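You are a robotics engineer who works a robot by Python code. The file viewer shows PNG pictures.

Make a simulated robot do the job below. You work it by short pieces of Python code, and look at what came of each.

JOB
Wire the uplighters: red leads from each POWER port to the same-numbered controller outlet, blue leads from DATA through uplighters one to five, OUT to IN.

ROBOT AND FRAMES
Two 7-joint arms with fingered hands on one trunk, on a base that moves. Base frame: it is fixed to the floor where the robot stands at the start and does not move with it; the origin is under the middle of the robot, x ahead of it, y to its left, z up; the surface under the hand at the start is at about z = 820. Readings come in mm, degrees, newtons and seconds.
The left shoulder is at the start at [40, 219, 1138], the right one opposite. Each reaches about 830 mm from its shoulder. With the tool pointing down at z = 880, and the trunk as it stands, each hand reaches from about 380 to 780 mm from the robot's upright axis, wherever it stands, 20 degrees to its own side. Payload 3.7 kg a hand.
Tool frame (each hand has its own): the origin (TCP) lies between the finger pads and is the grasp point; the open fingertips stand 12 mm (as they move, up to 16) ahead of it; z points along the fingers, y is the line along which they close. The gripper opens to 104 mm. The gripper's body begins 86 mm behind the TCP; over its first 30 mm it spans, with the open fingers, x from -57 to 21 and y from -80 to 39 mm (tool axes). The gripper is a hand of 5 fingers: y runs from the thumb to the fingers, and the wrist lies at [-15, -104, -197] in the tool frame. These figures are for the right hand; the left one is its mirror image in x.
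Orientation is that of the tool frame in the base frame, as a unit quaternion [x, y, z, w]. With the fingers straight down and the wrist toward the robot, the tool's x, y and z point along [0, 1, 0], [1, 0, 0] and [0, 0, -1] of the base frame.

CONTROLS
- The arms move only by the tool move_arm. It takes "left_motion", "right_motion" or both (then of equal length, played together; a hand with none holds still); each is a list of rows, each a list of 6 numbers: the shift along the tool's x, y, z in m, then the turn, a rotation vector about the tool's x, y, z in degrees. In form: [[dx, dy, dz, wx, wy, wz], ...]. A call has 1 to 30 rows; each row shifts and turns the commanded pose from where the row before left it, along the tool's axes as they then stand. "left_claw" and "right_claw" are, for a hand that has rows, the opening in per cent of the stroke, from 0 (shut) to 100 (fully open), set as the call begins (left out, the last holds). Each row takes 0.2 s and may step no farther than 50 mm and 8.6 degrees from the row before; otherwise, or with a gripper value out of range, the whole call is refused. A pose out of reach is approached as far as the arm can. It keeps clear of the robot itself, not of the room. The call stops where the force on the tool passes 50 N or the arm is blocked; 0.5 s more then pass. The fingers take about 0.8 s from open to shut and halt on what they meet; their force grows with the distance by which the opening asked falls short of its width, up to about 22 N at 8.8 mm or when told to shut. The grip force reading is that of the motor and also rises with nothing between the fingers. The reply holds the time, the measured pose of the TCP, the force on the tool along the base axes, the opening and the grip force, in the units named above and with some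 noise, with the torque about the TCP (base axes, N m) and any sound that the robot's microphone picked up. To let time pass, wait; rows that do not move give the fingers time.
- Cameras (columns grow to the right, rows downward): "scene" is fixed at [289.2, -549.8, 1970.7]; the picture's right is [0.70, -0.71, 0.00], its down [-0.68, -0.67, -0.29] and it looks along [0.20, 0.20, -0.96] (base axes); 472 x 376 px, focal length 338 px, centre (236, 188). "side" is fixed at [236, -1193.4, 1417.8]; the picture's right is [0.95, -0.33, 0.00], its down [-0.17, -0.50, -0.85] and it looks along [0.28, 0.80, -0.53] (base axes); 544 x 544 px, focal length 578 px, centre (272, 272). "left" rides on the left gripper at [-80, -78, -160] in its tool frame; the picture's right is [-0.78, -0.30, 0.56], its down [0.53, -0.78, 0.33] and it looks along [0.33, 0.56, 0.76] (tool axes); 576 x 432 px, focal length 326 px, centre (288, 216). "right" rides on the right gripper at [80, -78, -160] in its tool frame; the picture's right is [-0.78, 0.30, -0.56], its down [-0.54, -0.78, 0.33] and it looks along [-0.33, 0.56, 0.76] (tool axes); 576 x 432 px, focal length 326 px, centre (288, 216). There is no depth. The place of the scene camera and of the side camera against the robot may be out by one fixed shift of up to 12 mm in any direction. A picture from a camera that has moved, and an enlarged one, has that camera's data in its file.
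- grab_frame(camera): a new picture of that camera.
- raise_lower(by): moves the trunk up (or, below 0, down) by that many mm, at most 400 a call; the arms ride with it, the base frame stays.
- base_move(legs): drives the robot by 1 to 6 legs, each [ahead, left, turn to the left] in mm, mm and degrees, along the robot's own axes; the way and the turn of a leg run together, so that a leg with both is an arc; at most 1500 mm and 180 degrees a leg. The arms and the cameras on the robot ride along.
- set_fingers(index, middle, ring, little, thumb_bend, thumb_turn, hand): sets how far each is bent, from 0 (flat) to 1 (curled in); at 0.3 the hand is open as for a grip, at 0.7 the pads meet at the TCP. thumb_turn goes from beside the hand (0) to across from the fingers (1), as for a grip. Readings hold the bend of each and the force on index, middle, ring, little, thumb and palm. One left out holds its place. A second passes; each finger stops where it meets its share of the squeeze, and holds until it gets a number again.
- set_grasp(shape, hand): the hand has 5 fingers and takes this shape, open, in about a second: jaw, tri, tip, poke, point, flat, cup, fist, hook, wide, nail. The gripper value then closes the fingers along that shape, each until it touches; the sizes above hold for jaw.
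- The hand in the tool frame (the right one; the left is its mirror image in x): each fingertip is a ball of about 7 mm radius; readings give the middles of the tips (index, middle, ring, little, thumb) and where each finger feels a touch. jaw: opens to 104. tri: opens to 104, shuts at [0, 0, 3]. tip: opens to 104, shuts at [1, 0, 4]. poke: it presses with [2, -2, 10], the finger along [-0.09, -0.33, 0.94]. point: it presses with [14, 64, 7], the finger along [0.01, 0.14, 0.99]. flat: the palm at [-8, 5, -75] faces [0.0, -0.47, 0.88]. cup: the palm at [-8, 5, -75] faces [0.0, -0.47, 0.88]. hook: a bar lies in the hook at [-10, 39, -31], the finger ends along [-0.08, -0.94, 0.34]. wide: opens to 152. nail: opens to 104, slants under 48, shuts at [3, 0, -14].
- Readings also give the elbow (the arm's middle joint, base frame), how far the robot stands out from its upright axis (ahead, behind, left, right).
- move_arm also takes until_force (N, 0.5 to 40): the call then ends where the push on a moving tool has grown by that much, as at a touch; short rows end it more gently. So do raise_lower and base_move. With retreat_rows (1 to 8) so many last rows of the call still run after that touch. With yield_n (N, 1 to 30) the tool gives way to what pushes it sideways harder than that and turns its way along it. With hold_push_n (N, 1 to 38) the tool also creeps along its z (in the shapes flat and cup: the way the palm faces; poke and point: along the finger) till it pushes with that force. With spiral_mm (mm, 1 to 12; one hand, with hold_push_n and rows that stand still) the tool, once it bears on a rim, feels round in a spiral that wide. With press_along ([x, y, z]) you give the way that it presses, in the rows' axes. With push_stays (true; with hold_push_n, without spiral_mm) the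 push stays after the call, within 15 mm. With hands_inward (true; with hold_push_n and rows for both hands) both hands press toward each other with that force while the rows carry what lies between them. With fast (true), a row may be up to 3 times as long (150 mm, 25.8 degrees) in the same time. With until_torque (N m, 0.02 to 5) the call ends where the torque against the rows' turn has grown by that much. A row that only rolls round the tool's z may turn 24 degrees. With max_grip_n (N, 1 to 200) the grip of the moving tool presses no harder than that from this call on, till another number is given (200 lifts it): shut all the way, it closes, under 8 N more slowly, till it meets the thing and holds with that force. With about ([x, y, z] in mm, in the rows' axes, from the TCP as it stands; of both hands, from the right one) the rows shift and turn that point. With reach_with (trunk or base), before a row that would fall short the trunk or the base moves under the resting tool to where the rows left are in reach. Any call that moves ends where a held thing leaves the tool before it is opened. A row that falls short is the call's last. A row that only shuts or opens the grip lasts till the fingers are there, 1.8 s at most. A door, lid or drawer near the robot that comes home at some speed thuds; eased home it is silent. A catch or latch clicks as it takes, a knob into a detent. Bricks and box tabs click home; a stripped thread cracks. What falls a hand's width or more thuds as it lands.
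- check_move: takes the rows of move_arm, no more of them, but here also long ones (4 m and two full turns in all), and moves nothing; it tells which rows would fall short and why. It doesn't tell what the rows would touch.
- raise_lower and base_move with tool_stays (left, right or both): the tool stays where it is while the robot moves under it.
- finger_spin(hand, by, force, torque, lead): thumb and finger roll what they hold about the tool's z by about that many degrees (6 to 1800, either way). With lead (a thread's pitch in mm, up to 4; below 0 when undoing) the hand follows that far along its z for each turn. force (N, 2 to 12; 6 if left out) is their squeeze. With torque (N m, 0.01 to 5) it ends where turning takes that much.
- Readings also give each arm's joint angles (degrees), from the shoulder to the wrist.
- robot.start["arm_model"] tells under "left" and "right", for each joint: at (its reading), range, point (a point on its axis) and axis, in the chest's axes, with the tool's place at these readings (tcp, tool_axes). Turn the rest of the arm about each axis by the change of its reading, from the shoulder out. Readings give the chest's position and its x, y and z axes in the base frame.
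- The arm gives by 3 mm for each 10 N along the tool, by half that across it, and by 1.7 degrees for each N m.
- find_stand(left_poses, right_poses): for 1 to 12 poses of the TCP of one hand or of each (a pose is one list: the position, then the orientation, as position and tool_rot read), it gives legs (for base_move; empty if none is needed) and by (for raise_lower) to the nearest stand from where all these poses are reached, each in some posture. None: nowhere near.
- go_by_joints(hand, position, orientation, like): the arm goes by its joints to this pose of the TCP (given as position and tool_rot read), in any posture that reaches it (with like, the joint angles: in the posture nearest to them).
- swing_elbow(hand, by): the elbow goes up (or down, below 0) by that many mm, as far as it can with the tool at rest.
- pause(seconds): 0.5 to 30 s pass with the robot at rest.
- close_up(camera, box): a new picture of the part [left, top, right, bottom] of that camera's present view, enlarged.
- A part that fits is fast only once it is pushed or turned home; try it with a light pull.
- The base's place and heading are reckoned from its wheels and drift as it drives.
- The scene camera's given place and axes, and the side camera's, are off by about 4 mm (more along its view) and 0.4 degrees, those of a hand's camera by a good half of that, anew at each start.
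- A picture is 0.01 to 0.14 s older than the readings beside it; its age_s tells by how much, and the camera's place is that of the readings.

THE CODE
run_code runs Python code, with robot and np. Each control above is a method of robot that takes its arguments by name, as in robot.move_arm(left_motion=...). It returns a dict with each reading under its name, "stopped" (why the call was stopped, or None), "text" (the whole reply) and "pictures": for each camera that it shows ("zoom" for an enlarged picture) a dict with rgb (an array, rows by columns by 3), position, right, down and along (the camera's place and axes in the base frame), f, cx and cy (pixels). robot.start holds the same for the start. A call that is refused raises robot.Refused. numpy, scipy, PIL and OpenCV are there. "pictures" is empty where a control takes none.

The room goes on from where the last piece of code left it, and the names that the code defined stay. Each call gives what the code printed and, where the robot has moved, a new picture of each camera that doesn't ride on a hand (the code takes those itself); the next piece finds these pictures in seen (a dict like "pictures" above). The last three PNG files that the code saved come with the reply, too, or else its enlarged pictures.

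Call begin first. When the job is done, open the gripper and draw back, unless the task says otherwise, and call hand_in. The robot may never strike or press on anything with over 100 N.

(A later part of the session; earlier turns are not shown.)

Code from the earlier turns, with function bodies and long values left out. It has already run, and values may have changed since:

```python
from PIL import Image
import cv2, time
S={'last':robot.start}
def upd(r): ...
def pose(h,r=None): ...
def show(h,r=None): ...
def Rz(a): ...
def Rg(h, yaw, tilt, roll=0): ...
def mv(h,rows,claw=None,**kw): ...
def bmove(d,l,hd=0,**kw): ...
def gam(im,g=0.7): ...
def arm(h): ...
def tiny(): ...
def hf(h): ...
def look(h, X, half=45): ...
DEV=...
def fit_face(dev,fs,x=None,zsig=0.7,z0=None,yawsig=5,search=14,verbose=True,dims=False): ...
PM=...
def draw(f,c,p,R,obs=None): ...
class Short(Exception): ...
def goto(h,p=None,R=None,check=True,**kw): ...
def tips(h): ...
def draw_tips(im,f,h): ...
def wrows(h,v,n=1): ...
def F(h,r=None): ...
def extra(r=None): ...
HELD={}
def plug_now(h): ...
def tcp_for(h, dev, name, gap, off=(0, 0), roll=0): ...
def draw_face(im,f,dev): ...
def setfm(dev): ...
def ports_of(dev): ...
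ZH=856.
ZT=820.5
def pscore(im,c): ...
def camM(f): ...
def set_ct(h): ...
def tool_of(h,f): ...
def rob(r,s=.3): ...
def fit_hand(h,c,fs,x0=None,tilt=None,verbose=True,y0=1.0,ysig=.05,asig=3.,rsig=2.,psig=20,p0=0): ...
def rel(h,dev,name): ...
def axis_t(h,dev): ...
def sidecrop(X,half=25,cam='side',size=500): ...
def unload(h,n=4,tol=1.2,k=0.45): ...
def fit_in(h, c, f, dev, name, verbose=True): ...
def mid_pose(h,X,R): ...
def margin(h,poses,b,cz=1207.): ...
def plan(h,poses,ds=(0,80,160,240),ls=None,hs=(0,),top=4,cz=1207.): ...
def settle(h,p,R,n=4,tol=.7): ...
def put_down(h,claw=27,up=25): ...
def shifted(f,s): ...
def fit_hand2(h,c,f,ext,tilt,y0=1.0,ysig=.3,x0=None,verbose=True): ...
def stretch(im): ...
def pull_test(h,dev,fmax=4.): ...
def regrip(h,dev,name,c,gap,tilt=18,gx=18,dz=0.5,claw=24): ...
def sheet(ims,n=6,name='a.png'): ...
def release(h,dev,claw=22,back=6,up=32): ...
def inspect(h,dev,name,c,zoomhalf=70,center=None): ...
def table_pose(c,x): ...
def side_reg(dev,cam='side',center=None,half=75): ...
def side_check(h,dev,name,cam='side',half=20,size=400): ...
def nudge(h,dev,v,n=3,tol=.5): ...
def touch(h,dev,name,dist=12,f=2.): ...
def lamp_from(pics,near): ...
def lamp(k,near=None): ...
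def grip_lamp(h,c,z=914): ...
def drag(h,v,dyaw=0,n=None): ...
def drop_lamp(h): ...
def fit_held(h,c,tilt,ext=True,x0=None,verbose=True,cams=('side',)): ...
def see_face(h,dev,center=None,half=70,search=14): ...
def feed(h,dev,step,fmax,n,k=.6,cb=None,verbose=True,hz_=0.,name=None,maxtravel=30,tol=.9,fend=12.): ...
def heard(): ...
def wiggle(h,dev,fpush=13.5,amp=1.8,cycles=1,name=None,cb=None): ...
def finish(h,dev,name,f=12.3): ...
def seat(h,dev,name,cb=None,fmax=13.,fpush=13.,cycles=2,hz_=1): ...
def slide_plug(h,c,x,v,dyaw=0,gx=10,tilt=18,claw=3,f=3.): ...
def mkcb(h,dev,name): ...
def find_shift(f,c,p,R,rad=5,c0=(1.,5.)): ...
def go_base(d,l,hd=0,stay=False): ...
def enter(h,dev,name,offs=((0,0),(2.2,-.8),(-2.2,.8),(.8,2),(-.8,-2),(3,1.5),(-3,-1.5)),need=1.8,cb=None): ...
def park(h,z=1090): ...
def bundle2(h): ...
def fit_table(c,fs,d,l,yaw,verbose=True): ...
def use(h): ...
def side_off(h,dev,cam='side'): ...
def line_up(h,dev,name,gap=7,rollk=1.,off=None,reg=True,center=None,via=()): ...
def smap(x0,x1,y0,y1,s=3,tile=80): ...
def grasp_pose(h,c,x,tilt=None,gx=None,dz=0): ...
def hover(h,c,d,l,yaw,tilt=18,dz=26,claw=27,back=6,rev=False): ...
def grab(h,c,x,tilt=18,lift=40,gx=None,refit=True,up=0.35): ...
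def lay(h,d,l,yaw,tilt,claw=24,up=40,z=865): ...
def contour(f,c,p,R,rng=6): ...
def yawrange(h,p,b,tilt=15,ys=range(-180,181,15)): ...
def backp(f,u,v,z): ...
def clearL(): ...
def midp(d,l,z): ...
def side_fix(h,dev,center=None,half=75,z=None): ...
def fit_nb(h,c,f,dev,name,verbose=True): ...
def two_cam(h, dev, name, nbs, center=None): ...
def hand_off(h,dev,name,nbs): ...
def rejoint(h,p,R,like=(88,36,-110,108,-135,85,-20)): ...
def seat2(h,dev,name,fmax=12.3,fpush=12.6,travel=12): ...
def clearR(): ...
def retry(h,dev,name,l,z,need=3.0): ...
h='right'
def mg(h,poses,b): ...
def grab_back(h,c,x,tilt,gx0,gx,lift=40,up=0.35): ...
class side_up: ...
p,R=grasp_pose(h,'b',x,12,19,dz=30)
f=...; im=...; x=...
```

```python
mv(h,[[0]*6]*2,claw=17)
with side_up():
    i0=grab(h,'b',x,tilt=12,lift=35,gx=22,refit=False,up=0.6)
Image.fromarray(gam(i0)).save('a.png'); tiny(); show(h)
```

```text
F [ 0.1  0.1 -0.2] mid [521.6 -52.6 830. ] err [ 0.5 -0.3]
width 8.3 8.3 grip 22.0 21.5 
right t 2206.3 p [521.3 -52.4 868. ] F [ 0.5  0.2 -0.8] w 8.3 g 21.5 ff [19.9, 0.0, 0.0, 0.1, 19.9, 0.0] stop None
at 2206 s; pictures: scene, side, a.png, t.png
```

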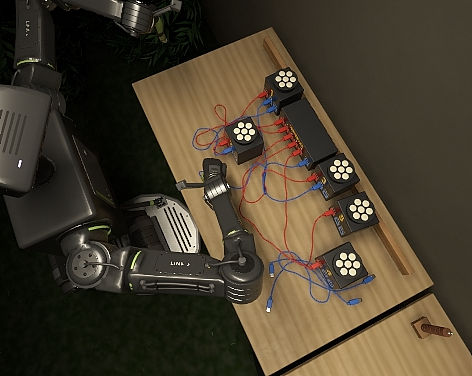

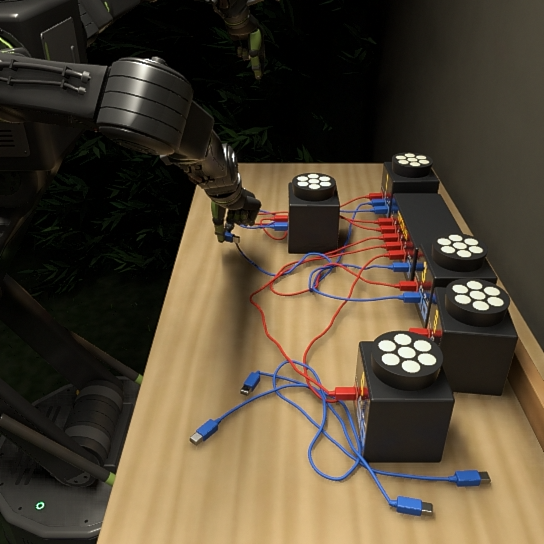

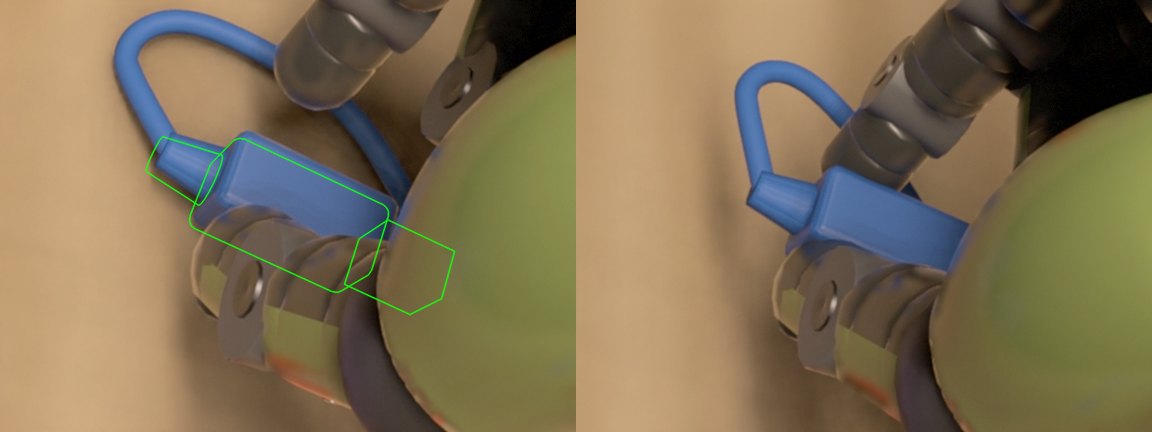

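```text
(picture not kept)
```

```python
ims=[]
for p,y in [([520,-60,885],110),([515,-65,890],60),([510,-60,890],10),([510,-50,885],-40),([515,-40,875],-85),([520,-35,865],-115)]:
    try: r=goto(h,p,Rg(h,y,12),step=12,astep=6,until_force=4)
    except Short as e: print(y,e); break
    ims.append(cv2.resize(look('side',[530,-60,860],80)['rgb'],(400,400)))
    if r['stopped']: break
arm(h); show(h); sheet(ims,3); tiny()
```

```text
right q [  77.9    9.6 -100.6   74.8  -61.3   85.9   90.1] elbow [ 508.7 -282.  1136.7] chest [ 163.2  -29.7 1207.3]
right t 2219.2 p [520.2 -36.5 867. ] F [0.3 1.  0.1] w 8.3 g 22.0 ff [21.0, 0.0, 0.1, 0.0, 20.8, 0.0] stop None
at 2219 s; pictures: scene, side, a.png, t.png
```

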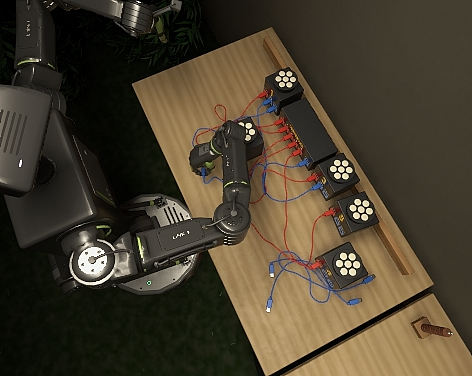

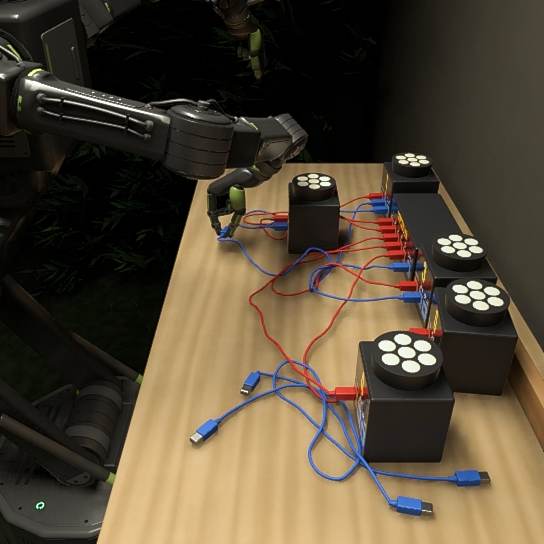

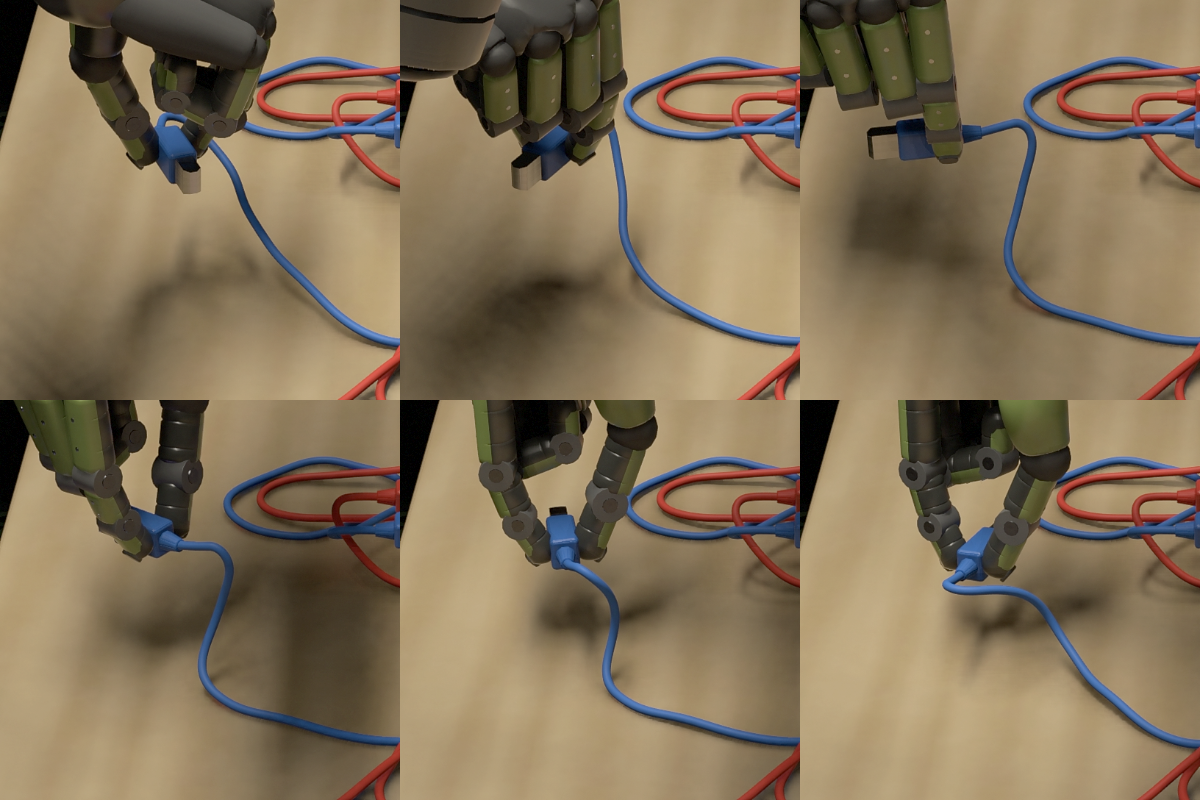

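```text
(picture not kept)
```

```python
goto(h,[520,-35,850],Rg(h,-105,12),step=8,astep=4)
put_down(h,claw=35,up=22)
S['rev']=True
f=look(h,[522,-30,828],50)
with side_up():
    xs,(pp,RR)=fit_table('b',[f],522,-28,75); im=draw(f,'b',pp,RR)
Image.fromarray(gam(np.hstack([im,cv2.resize(look('side',[525,-35,835],40)['rgb'],(432,432))]))).save('a.png'); tiny()
```

```text
plug b [521.8, -32.7, 48.6, 0.0] n 99 mad 0.1
at 2227 s; pictures: scene, side, a.png, t.png
```

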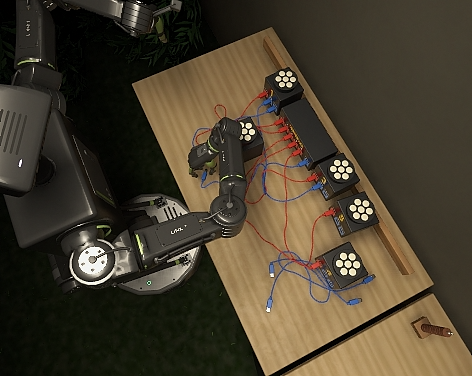

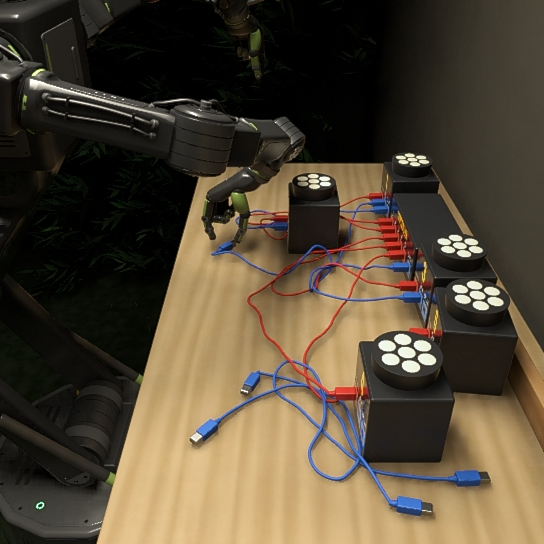

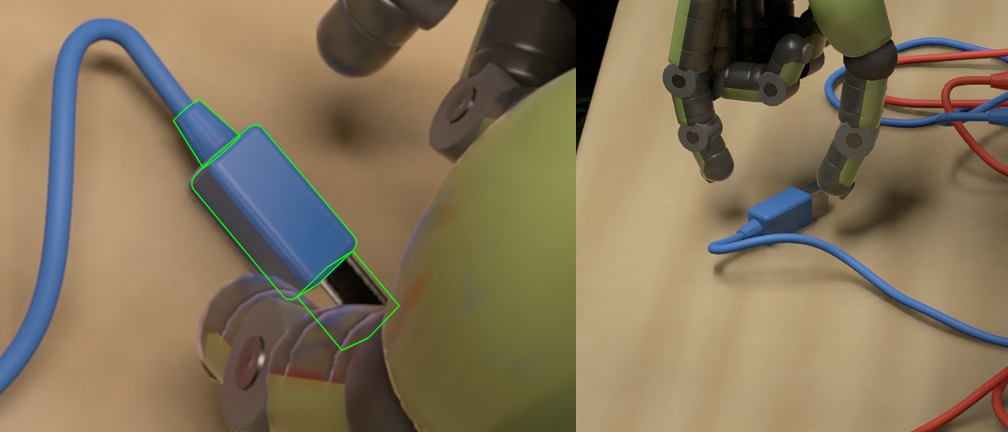

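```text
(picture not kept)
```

```python
S['rev']=False
goto(h,[520,-40,885],Rg(h,-40,15)); goto(h,[515,-40,880],Rg(h,48,15),claw=36)
with side_up():
    f=look(h,[522,-33,828],50); xs,(pp,RR)=fit_table('b',[f],*xs[:3]); i0=draw(f,'b',pp,RR)
p,R=grasp_pose(h,'b',xs,15,17,dz=20); goto(h,p,R); p,R=grasp_pose(h,'b',xs,15,17,dz=8.5); print(settle(h,p,R,n=3,tol=.7)); print(pose(h)[0]+pose(h)[1]@[0,0,3.6])
rt=Rz(xs[2])@[0,-1,0]; ims=[i0]
for k in range(3):
    mv(h,wrows(h,rt*(12 if k==0 else 6)+[0,0,(0,-1,-3)[k]],4)+[[0]*6]*2); ims.append(look(h,[522,-36,828],50)['rgb']); print(pose(h)[0]+pose(h)[1]@[0,0,3.6],F(h))
sheet(ims,2); tiny()
```

```text
plug b [521.5, -32.5, 48.7, -0.0] n 110 mad 0.16
[-0.2 -0.9  0.1]
[519.1 -35.9 836.4]
[527.4 -45.6 835.9] [-0.1  0.1 -0.1]
[532.9 -48.7 834.8] [-0.1 -0.4 -0.2]
[537.6 -51.6 832.7] [-0.2  0.3 -0.2]
at 2239 s; pictures: scene, side, a.png, t.png
```

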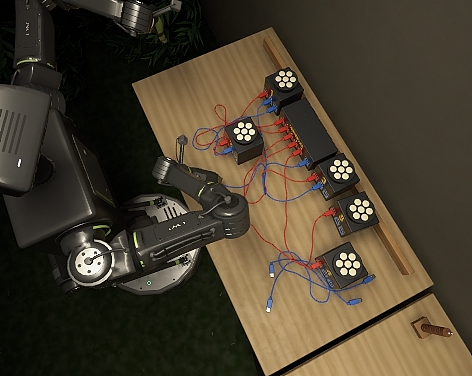

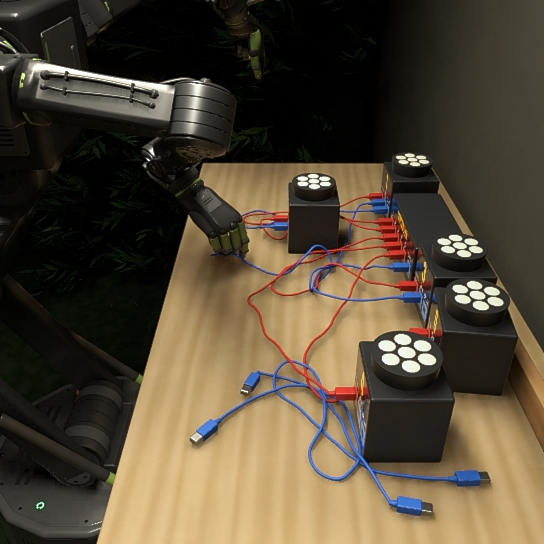

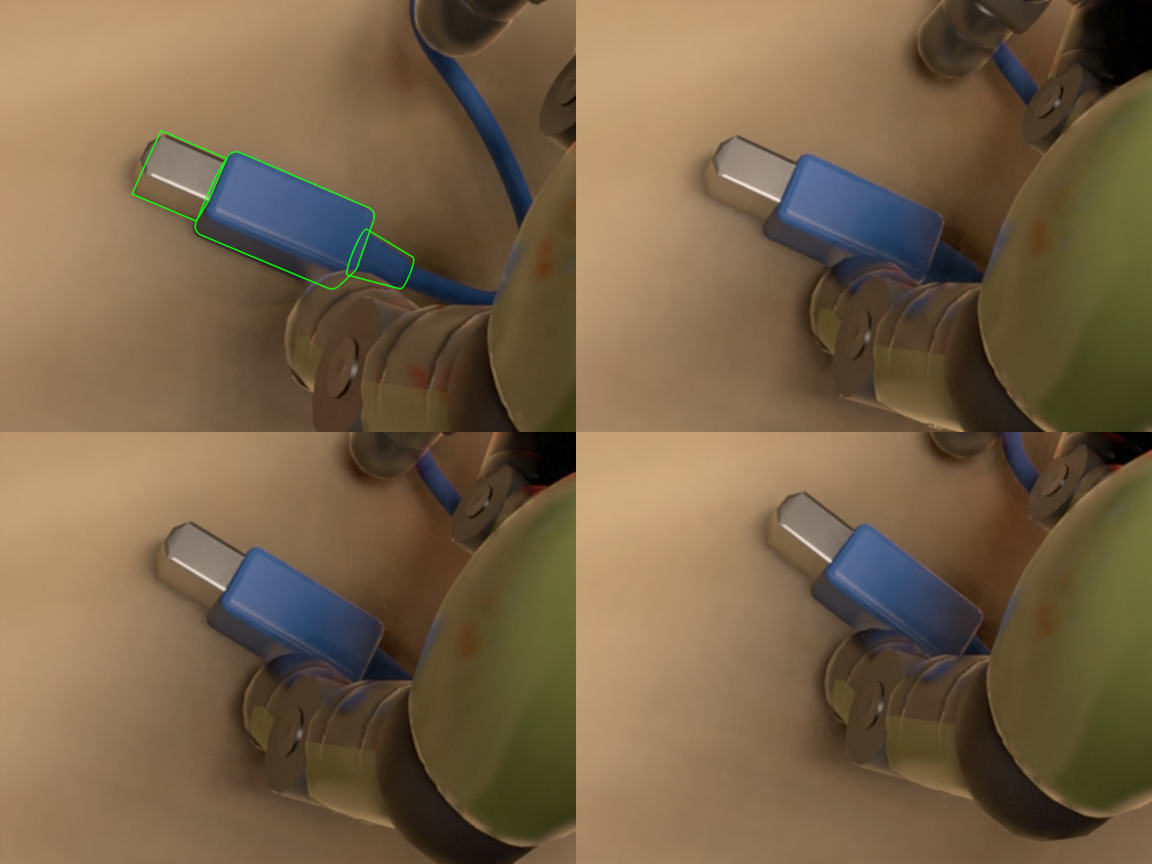

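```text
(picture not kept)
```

```python
mv(h,wrows(h,-rt*8+[0,0,22],4))
with side_up():
    f=look(h,[530,-43,828],50); xs,(pp,RR)=fit_table('b',[f],530,-42,36); i0=draw(f,'b',pp,RR)
R=Rg(h,xs[2],12); goto(h,pose(h)[0],R); mv(h,[[0]*6]*2)
tips=np.array(S['last']['right_fingertips']); print(tips)
Image.fromarray(gam(i0)).save('a.png'); tiny()
```

```text
plug b [528.6, -44.9, 40.0, -0.0] n 146 mad 0.27
[[  0.   26.4   4.7]
 [ -8.1  -4.5 -46.4]
 [-25.1  -6.8 -55.1]
 [-36.   -8.8 -62.6]
 [  0.7 -27.2   2.7]]
at 2242 s; pictures: scene, side, a.png, t.png
```

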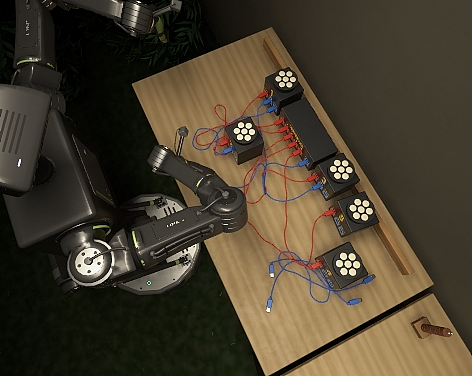

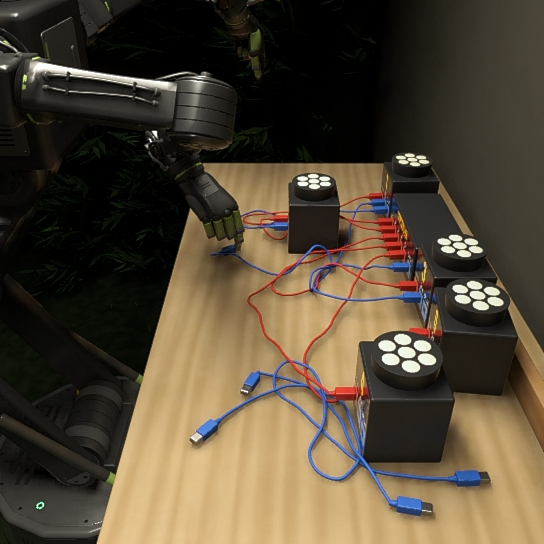

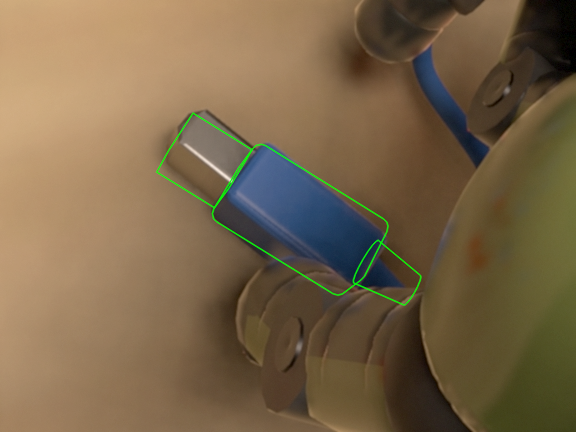

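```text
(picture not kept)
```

```python
xs=np.array([528.2,-44.8,35.5]); R=Rg(h,xs[2],12); rt=Rz(xs[2])@[0,-1,0]
tip=np.array([0.7,-27.2,2.7]); tgt=np.r_[xs[:2],ZT+14.3+7+7]+rt*3.2-Rz(xs[2])[:,0]*1
print(settle(h,tgt-R@tip,R,n=3,tol=.6)); ims=[look(h,[530,-47,830],50)['rgb']]
r=mv(h,wrows(h,[0,0,-10],14),until_force=1.8); mv(h,[[0]*6]*2); print(pose(h)[0]+pose(h)[1]@tip,F(h)); ims.append(look(h,[530,-47,830],50)['rgb'])
dn=list(map(float,pose(h)[1].T@[0,0,-1]))
r=mv(h,[[0]*6]*2+wrows(h,rt*11,11),hold_push_n=2.,press_along=dn); print(pose(h)[0]+pose(h)[1]@tip,F(h),extra()); ims.append(look(h,[530,-47,830],50)['rgb'])
r=mv(h,wrows(h,rt*7,4)); r=mv(h,wrows(h,rt*4+[0,0,20],4)); ims.append(look(h,[530,-47,830],50)['rgb'])
sheet(ims,2); tiny()
```

```text
[0.6 0.5 0.2]
[530.8 -45.4 845.6] [-0.4 -0.1  1.8]
[536.7 -56.1 841.3] [ 0.3  0.9 -0.8] []
at 2252 s; pictures: scene, side, a.png, t.png
```

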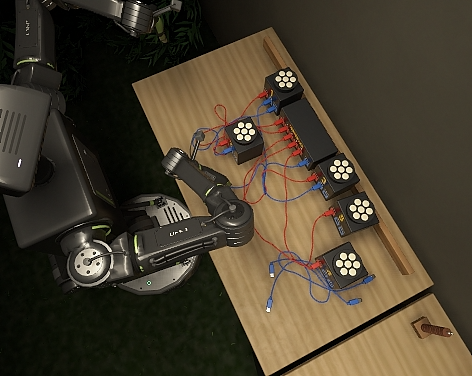

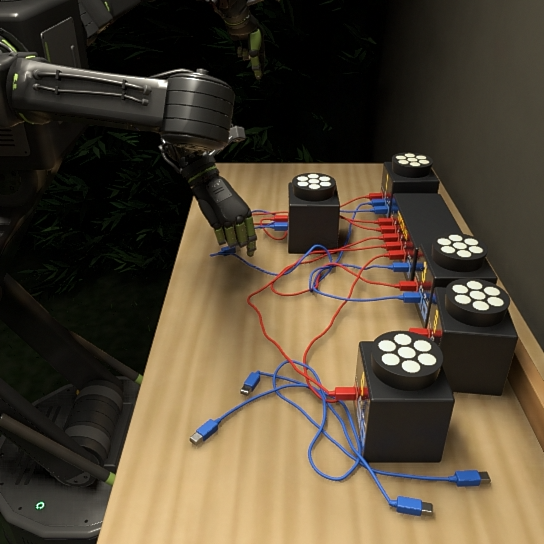

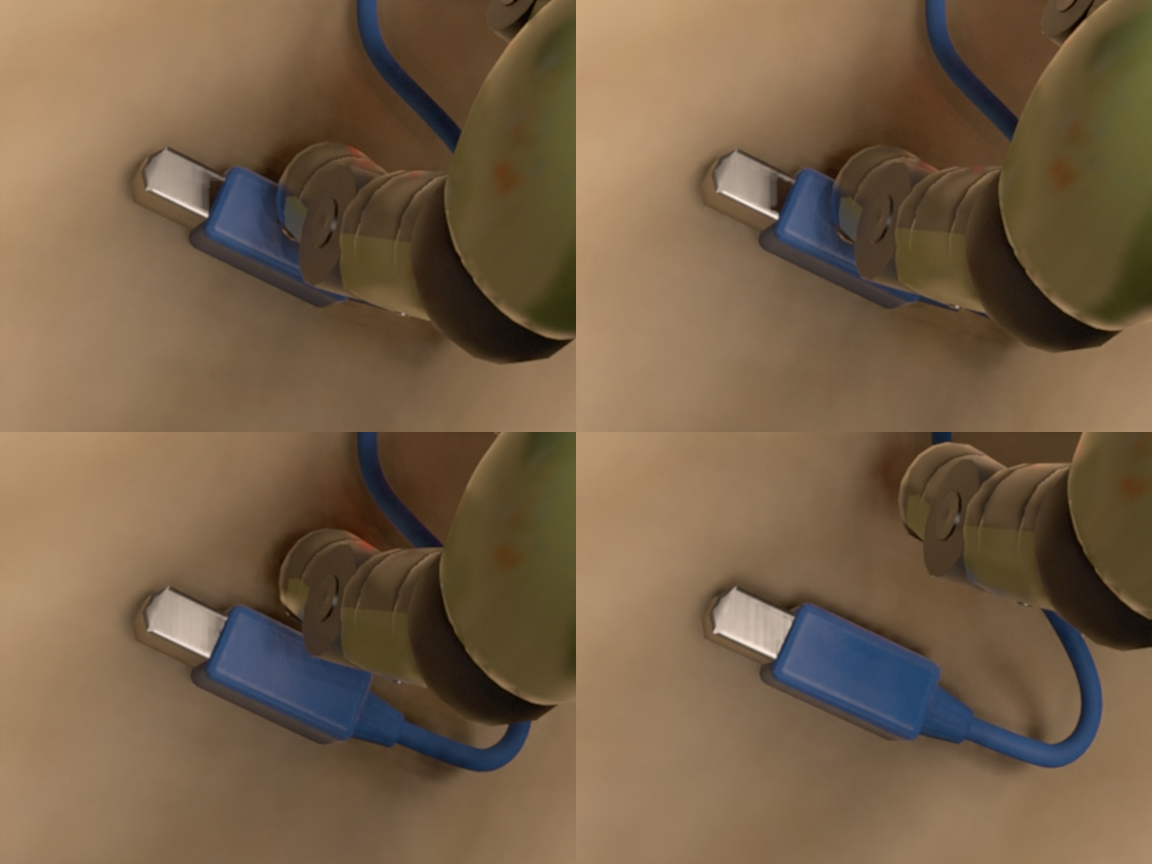

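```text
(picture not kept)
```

```python
with side_up():
    f=look(h,[530,-47,828],50); xs,(pp,RR)=fit_table('b',[f],529.5,-46.5,36); i0=draw(f,'b',pp,RR)
goto(h,pose(h)[0]+[0,0,25]); mv(h,[[0]*6]*6,claw=90)
tip=np.array(S['last']['right_fingertips'][0]); print(S['last']['right_fingertips'])
R=Rg(h,xs[2],5,roll=22); rt=Rz(xs[2])@[0,-1,0]; tgt=np.r_[xs[:2],ZT+14.3+7+10]+rt*2.5
print((R@(np.array(S['last']['right_fingertips'][4])-tip)))
goto(h,tgt-R@tip+[0,0,25],R); print(settle(h,tgt-R@tip,R,n=3,tol=.6))
Image.fromarray(gam(np.hstack([i0,look(h,[530,-47,830],50)['rgb'],cv2.resize(look('side',[530,-47,845],35)['rgb'],(432,432))]))).save('a.png'); tiny()
```

```text
plug b [528.0, -44.2, 31.2, -0.0] n 109 mad 0.07
[[-0.2, 53.2, 3.8], [-8.3, -2.4, -47.4], [-25.1, -6.8, -55.1], [-36.0, -8.8, -62.6], [0.2, -54.8, 2.7]]
[-51.4  85.4  41.5]
goto short right [ 1.5  2.1 -1.8] 0.8 []
[ 0.3 -0.1  0.2]
at 2258 s; pictures: scene, side, a.png, t.png
```

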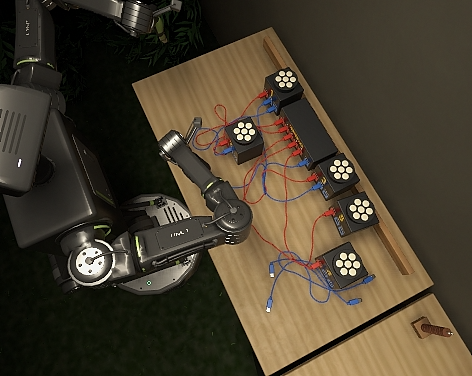

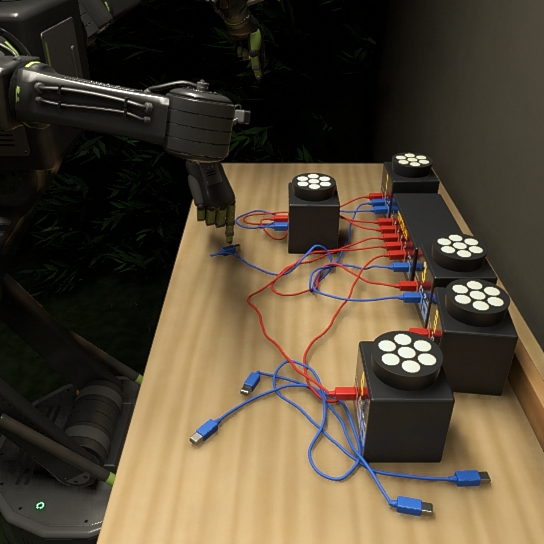

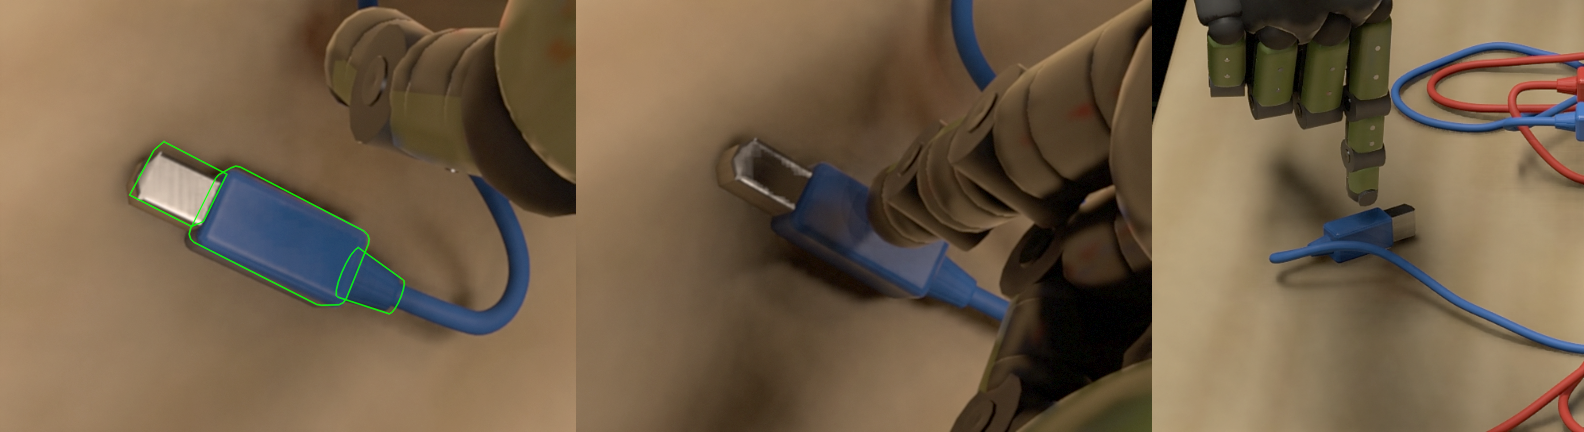

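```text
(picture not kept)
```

```python
goto(h,pose(h)[0]+[0,0,45],Rg(h,xs[2],0))
r=upd(robot.set_grasp(shape='point',hand=h)); tips=np.array(r['right_fingertips']); print(tips); tip=tips[0]
R=Rg(h,xs[2],0,roll=-4); print([(R@(t-tip)).round(0) for t in tips])
tgt=np.r_[xs[:2],ZT+14.3+7+10]+rt*2.0
goto(h,tgt-R@tip+[0,0,25],R); goto(h,tgt-R@tip,R,step=5,until_force=2.5); print(settle(h,tgt-R@tip,R,n=3,tol=.6))
f=look(h,[530,-47,830],50)
with side_up():
    x3,(pp,RR)=fit_table('b',[f],*xs[:3]); i0=draw(f,'b',pp,RR)
Image.fromarray(gam(np.hstack([i0,cv2.resize(look('side',[520,-30,860],60)['rgb'],(432,432))]))).save('a.png'); tiny()
```

```text
[[ 13.2  61.9   0.7]
 [-10.2  -7.7 -51.7]
 [-25.2 -10.3 -56.8]
 [-37.1  -9.5 -63.1]
 [ 18.1  33.3 -25.9]]
[array([0., 0., 0.]), array([-58.,  50.,  47.]), array([-72.,  45.,  52.]), array([-82.,  39.,  59.]), array([-12.,  29.,  25.])]
[-0.   0.3  0. ]
plug b [539.2, -39.2, 51.9, -0.0] n 94 mad 0.36
at 2264 s; pictures: scene, side, a.png, t.png
```

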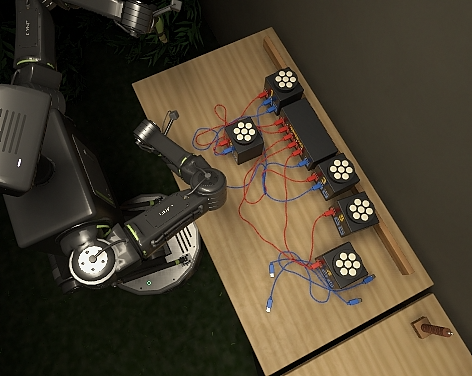

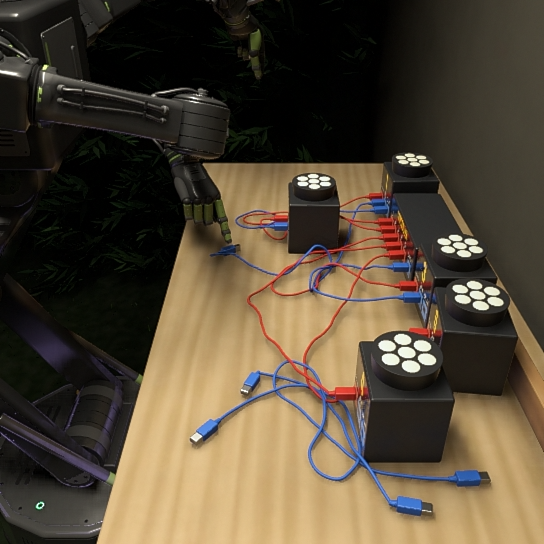

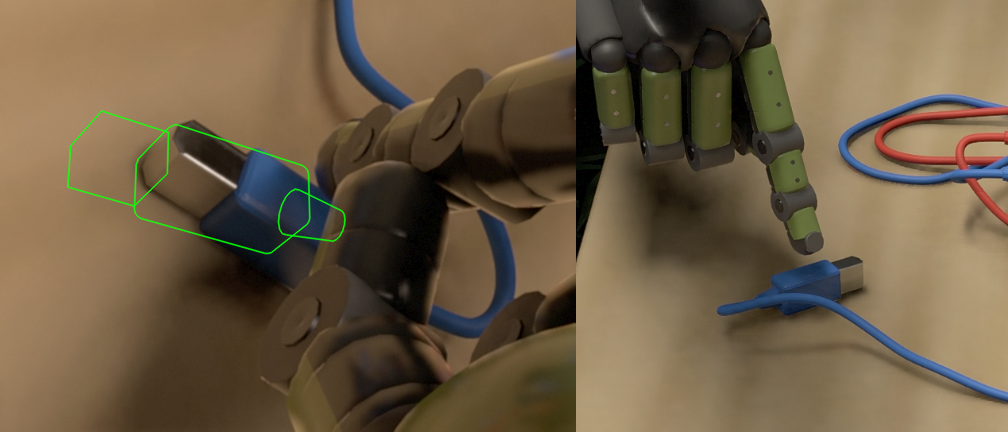

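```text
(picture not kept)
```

```python
def sv(): return cv2.resize(look('side',[530,-48,835],30)['rgb'][130:414,130:414],(380,380))
ims=[]
r=mv(h,wrows(h,[0,0,-13],18),until_force=1.8); mv(h,[[0]*6]*2); print(pose(h)[0]+pose(h)[1]@tip,F(h),S['last'].get(h+'_touch')); ims.append(sv())
dn=list(map(float,pose(h)[1].T@[0,0,-1]))
for k in range(4):
    r=mv(h,[[0]*6]*3+wrows(h,rt*5,5),hold_push_n=2.5,press_along=dn); print(pose(h)[0]+pose(h)[1]@tip,F(h),S['last'].get(h+'_touch'),extra()); ims.append(sv())
    if (pose(h)[0]+pose(h)[1]@tip)[2]<836: break
r=mv(h,wrows(h,rt*6+[0,0,4],3)); r=mv(h,wrows(h,[0,0,25],4)); ims.append(sv())
sheet(ims,3); tiny()
```

```text
[529.4 -46.3 842.1] [ 0.3 -0.4  0. ] None
[531.7 -51.2 839.6] [ 0.2 -0.3  2.8] [[14.2, 61.4, 4.2], None, None, None, None] []
[535.5 -56.1 838.5] [0.2 0.1 0.6] [[14.3, 59.3, 3.9], None, None, None, None] []
[537.7 -59.5 837.1] [ 1.8 -0.3 -0.2] [[13.4, 56.9, 4.0], None, None, None, None] []
[540.  -64.5 831.9] [-0.7 -0.2  0. ] None []
at 2279 s; pictures: scene, side, a.png, t.png
```

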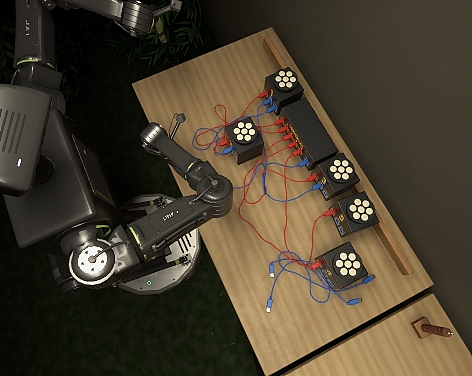

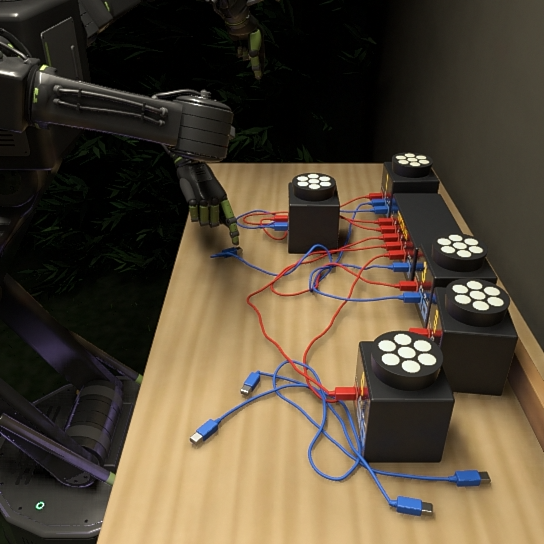

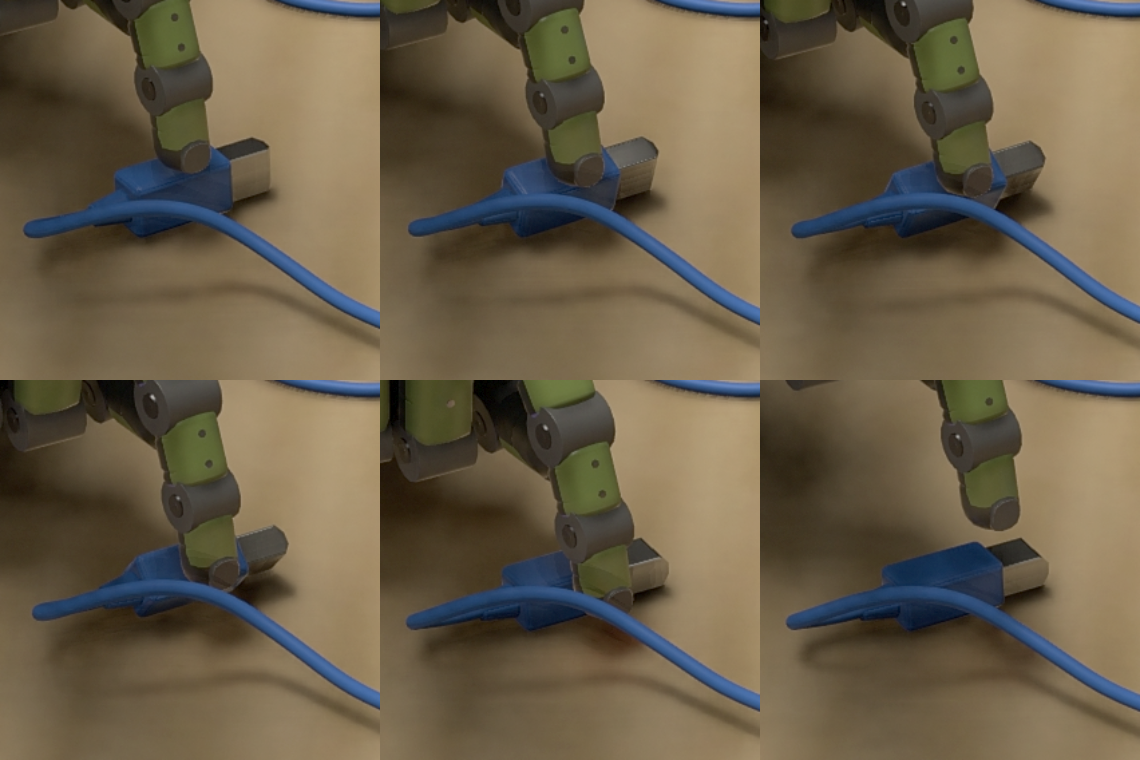

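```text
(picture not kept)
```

```python
goto(h,[520,-45,900],Rg(h,35,15))
r=upd(robot.set_grasp(shape='tip',hand=h)); mv(h,[[0]*6]*4,claw=24)
x,im=hover(h,'b',535,-55,35,tilt=15,claw=24)
Image.fromarray(gam(im)).save('a.png'); tiny()
```

```text
plug b [531.5, -50.6, 29.9, -0.0] n 117 mad 0.1
at 2286 s; pictures: scene, side, a.png, t.png
```

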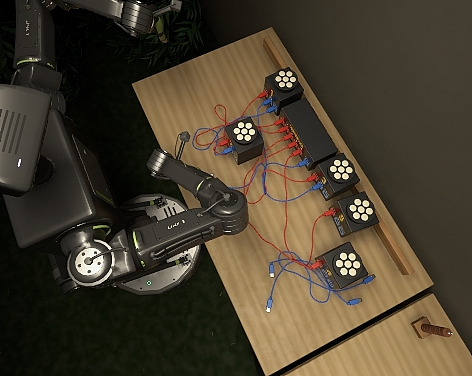

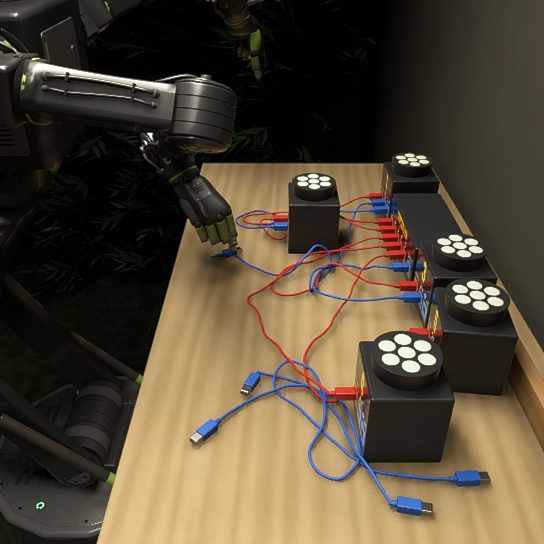

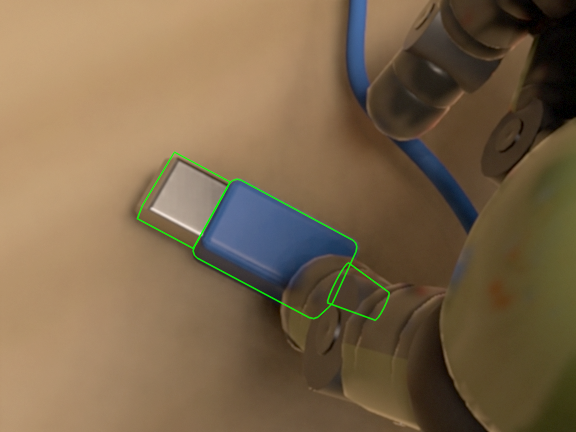

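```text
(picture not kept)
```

```python
p,R=grasp_pose(h,'b',x,15,17,dz=20); goto(h,p,R,claw=20); p,R=grasp_pose(h,'b',x,15,17,dz=7); print(settle(h,p,R,n=2,tol=.8))
Image.fromarray(gam(np.hstack([look(h,[531,-51,828],45)['rgb'],cv2.resize(look('side',[530,-50,835],30)['rgb'][100:444,100:444],(432,432))]))).save('a.png'); tiny()
```

```text
[0.3 0.8 0.5]
at 2288 s; pictures: scene, side, a.png, t.png
```

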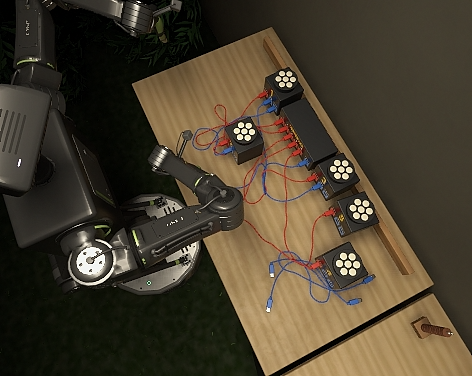

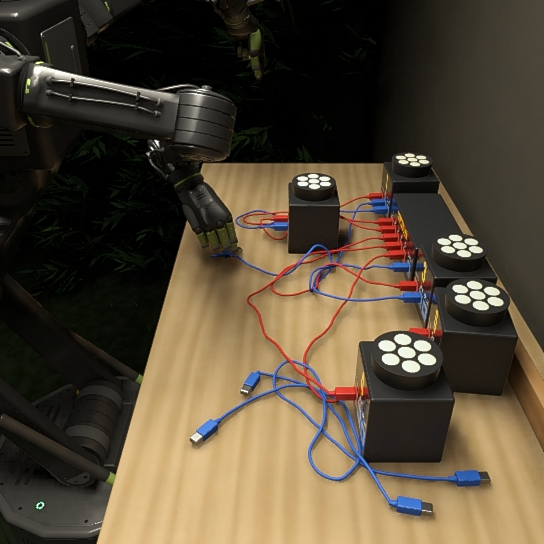

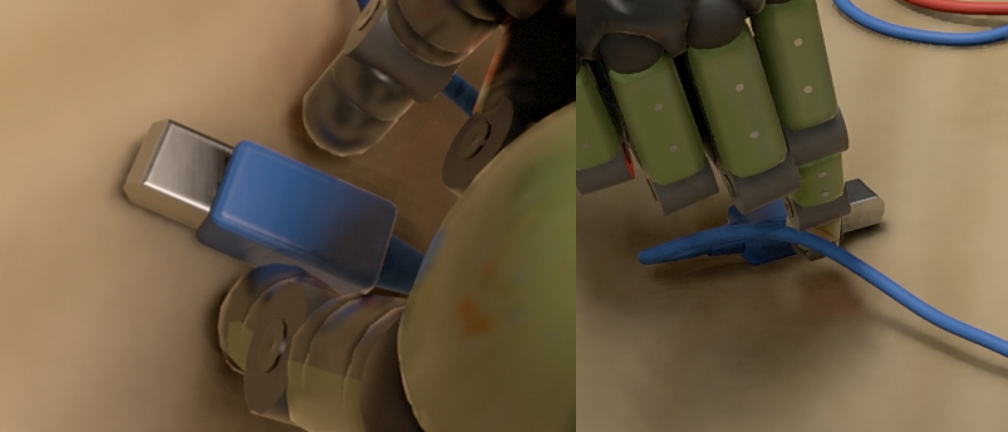

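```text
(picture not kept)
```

```python
def grab_low(h,lift=40,up=.35):
    r=mv(h,wrows(h,[0,0,-10],10),until_force=2.5); mv(h,[[0]*6]*2); mid=pose(h)[0]+pose(h)[1]@[0,0,3.6]
    if mid[2]>ZT+10.5 and F(h)[2]<0.8: r=mv(h,wrows(h,[0,0,-6],6),until_force=2.5); mv(h,[[0]*6]*2); mid=pose(h)[0]+pose(h)[1]@[0,0,3.6]
    print(mid,F(h))
    if mid[2]>ZT+12: raise Exception('fingers stand high')
    mv(h,wrows(h,[0,0,up+0.35*max(0,F(h)[2])])+[[0]*6]*2); r=mv(h,[[0]*6]*10,claw=0); r=mv(h,wrows(h,[0,0,lift],max(2,int(lift/8)))); show(h)
grab_low(h,45)
goto(h,[545,-40,880],Rg(h,10,15),step=10,astep=5,until_force=4)
gA=look(h,DEV['2'][:3]+[0,-15,0],65); DEV['2']=fit_face('2',[gA],zsig=1,z0=ZH,search=14)
goto(h,[590,-48,868],Rg(h,0,15),step=10,astep=6,until_force=4)
i1=fit_held(h,'b',15,x0=[17,2,-1.5,0,0,0]); show(h)
Image.fromarray(gam(i1)).save('a.png'); Image.fromarray(gam(draw_face(gA['rgb'].copy(),gA,'2'))).save('b.png'); tiny()
```

```text
[529.1 -52.5 829.3] [0.2 0.1 0.2]
right t 2295.6 p [528.4 -54.1 879.4] F [-0.1  0.8  0.8] w 9.1 g 9.2 ff [10.3, 0.0, 0.1, 0.0, 10.3, 0.0] stop None
face 2 [647.46, 6.97, 856.34, -0.5] n 66 mad 0.06
held [13.5, 1.7, -1.5, 6.4, -1.5, 2.6, 2.5, 3.0] n 246 mad 0.17
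right t 2299.5 p [589.1 -45.8 868.8] F [-0.6 -0.1  0.5] w 8.0 g 9.8 ff [9.6, 0.0, 0.0, 0.1, 9.8, 0.0] stop None
at 2300 s; pictures: scene, side, a.png, b.png, t.png
```

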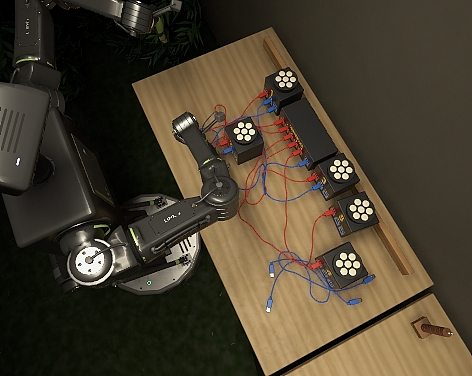

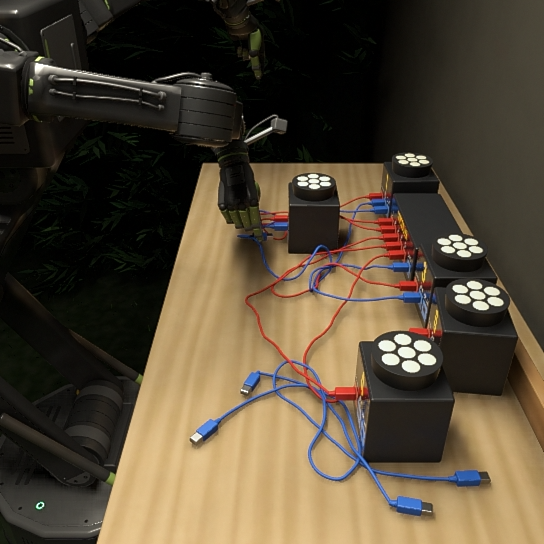

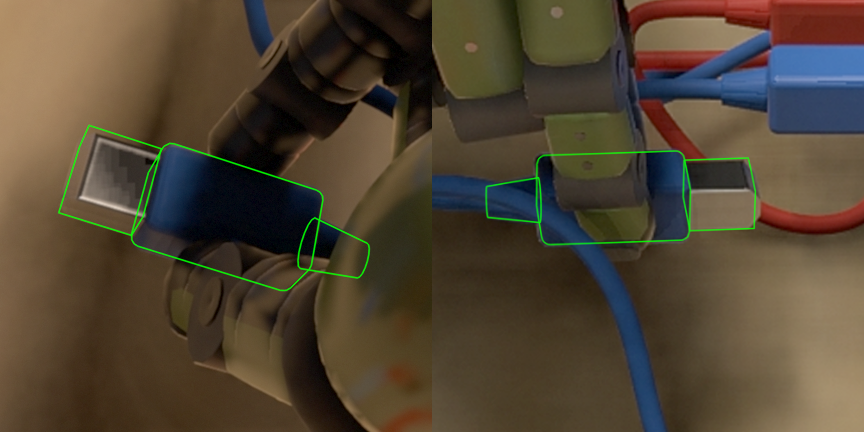

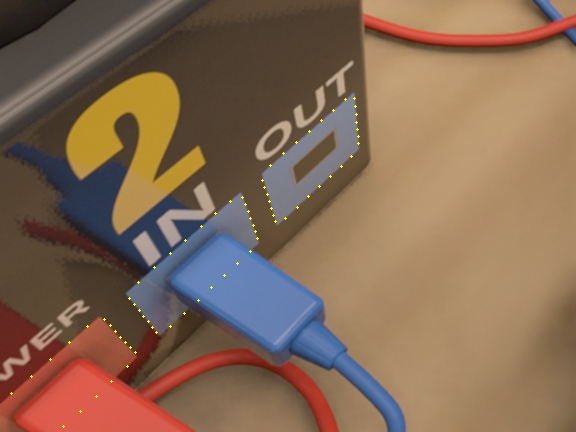

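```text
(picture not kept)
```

```python
p,R=tcp_for(h,'2','OUT',6,off=(-4,16)); goto(h,p,R,step=6,until_force=4)
touch(h,'2','OUT',dist=10,f=2.5); mv(h,wrows(h,[0.8,0,0])+[[0]*6]*4); show(h)
mv(h,wrows(h,[-12,0,0],4)); goto(h,[600,-45,866],R,step=6); mv(h,[[0]*6]*2)
i1=fit_held(h,'b',15,x0=HELD[h]['x']); show(h)
Image.fromarray(gam(i1)).save('a.png'); tiny()
```

```text
touch True rel [ 0.3 -4.1 15.8] F [-2.3 -0.6  0.1] 17.0
right t 2306.0 p [621.7 -32.  876.3] F [-1.1  1.1 -0.5] w 8.0 g 10.2 ff [9.1, 0.0, 0.1, 0.0, 9.8, 0.0] stop None
held [11.9, -1.2, -1.5, 0.1, -2.0, 5.1, 3.0, 2.9] n 249 mad 0.18
right t 2309.0 p [600.1 -43.6 867. ] F [-0.4  0.2 -0.2] w 10.4 g 10.1 ff [8.5, 0.1, 0.0, 0.0, 8.6, 0.0] stop None
at 2309 s; pictures: scene, side, a.png, t.png
```

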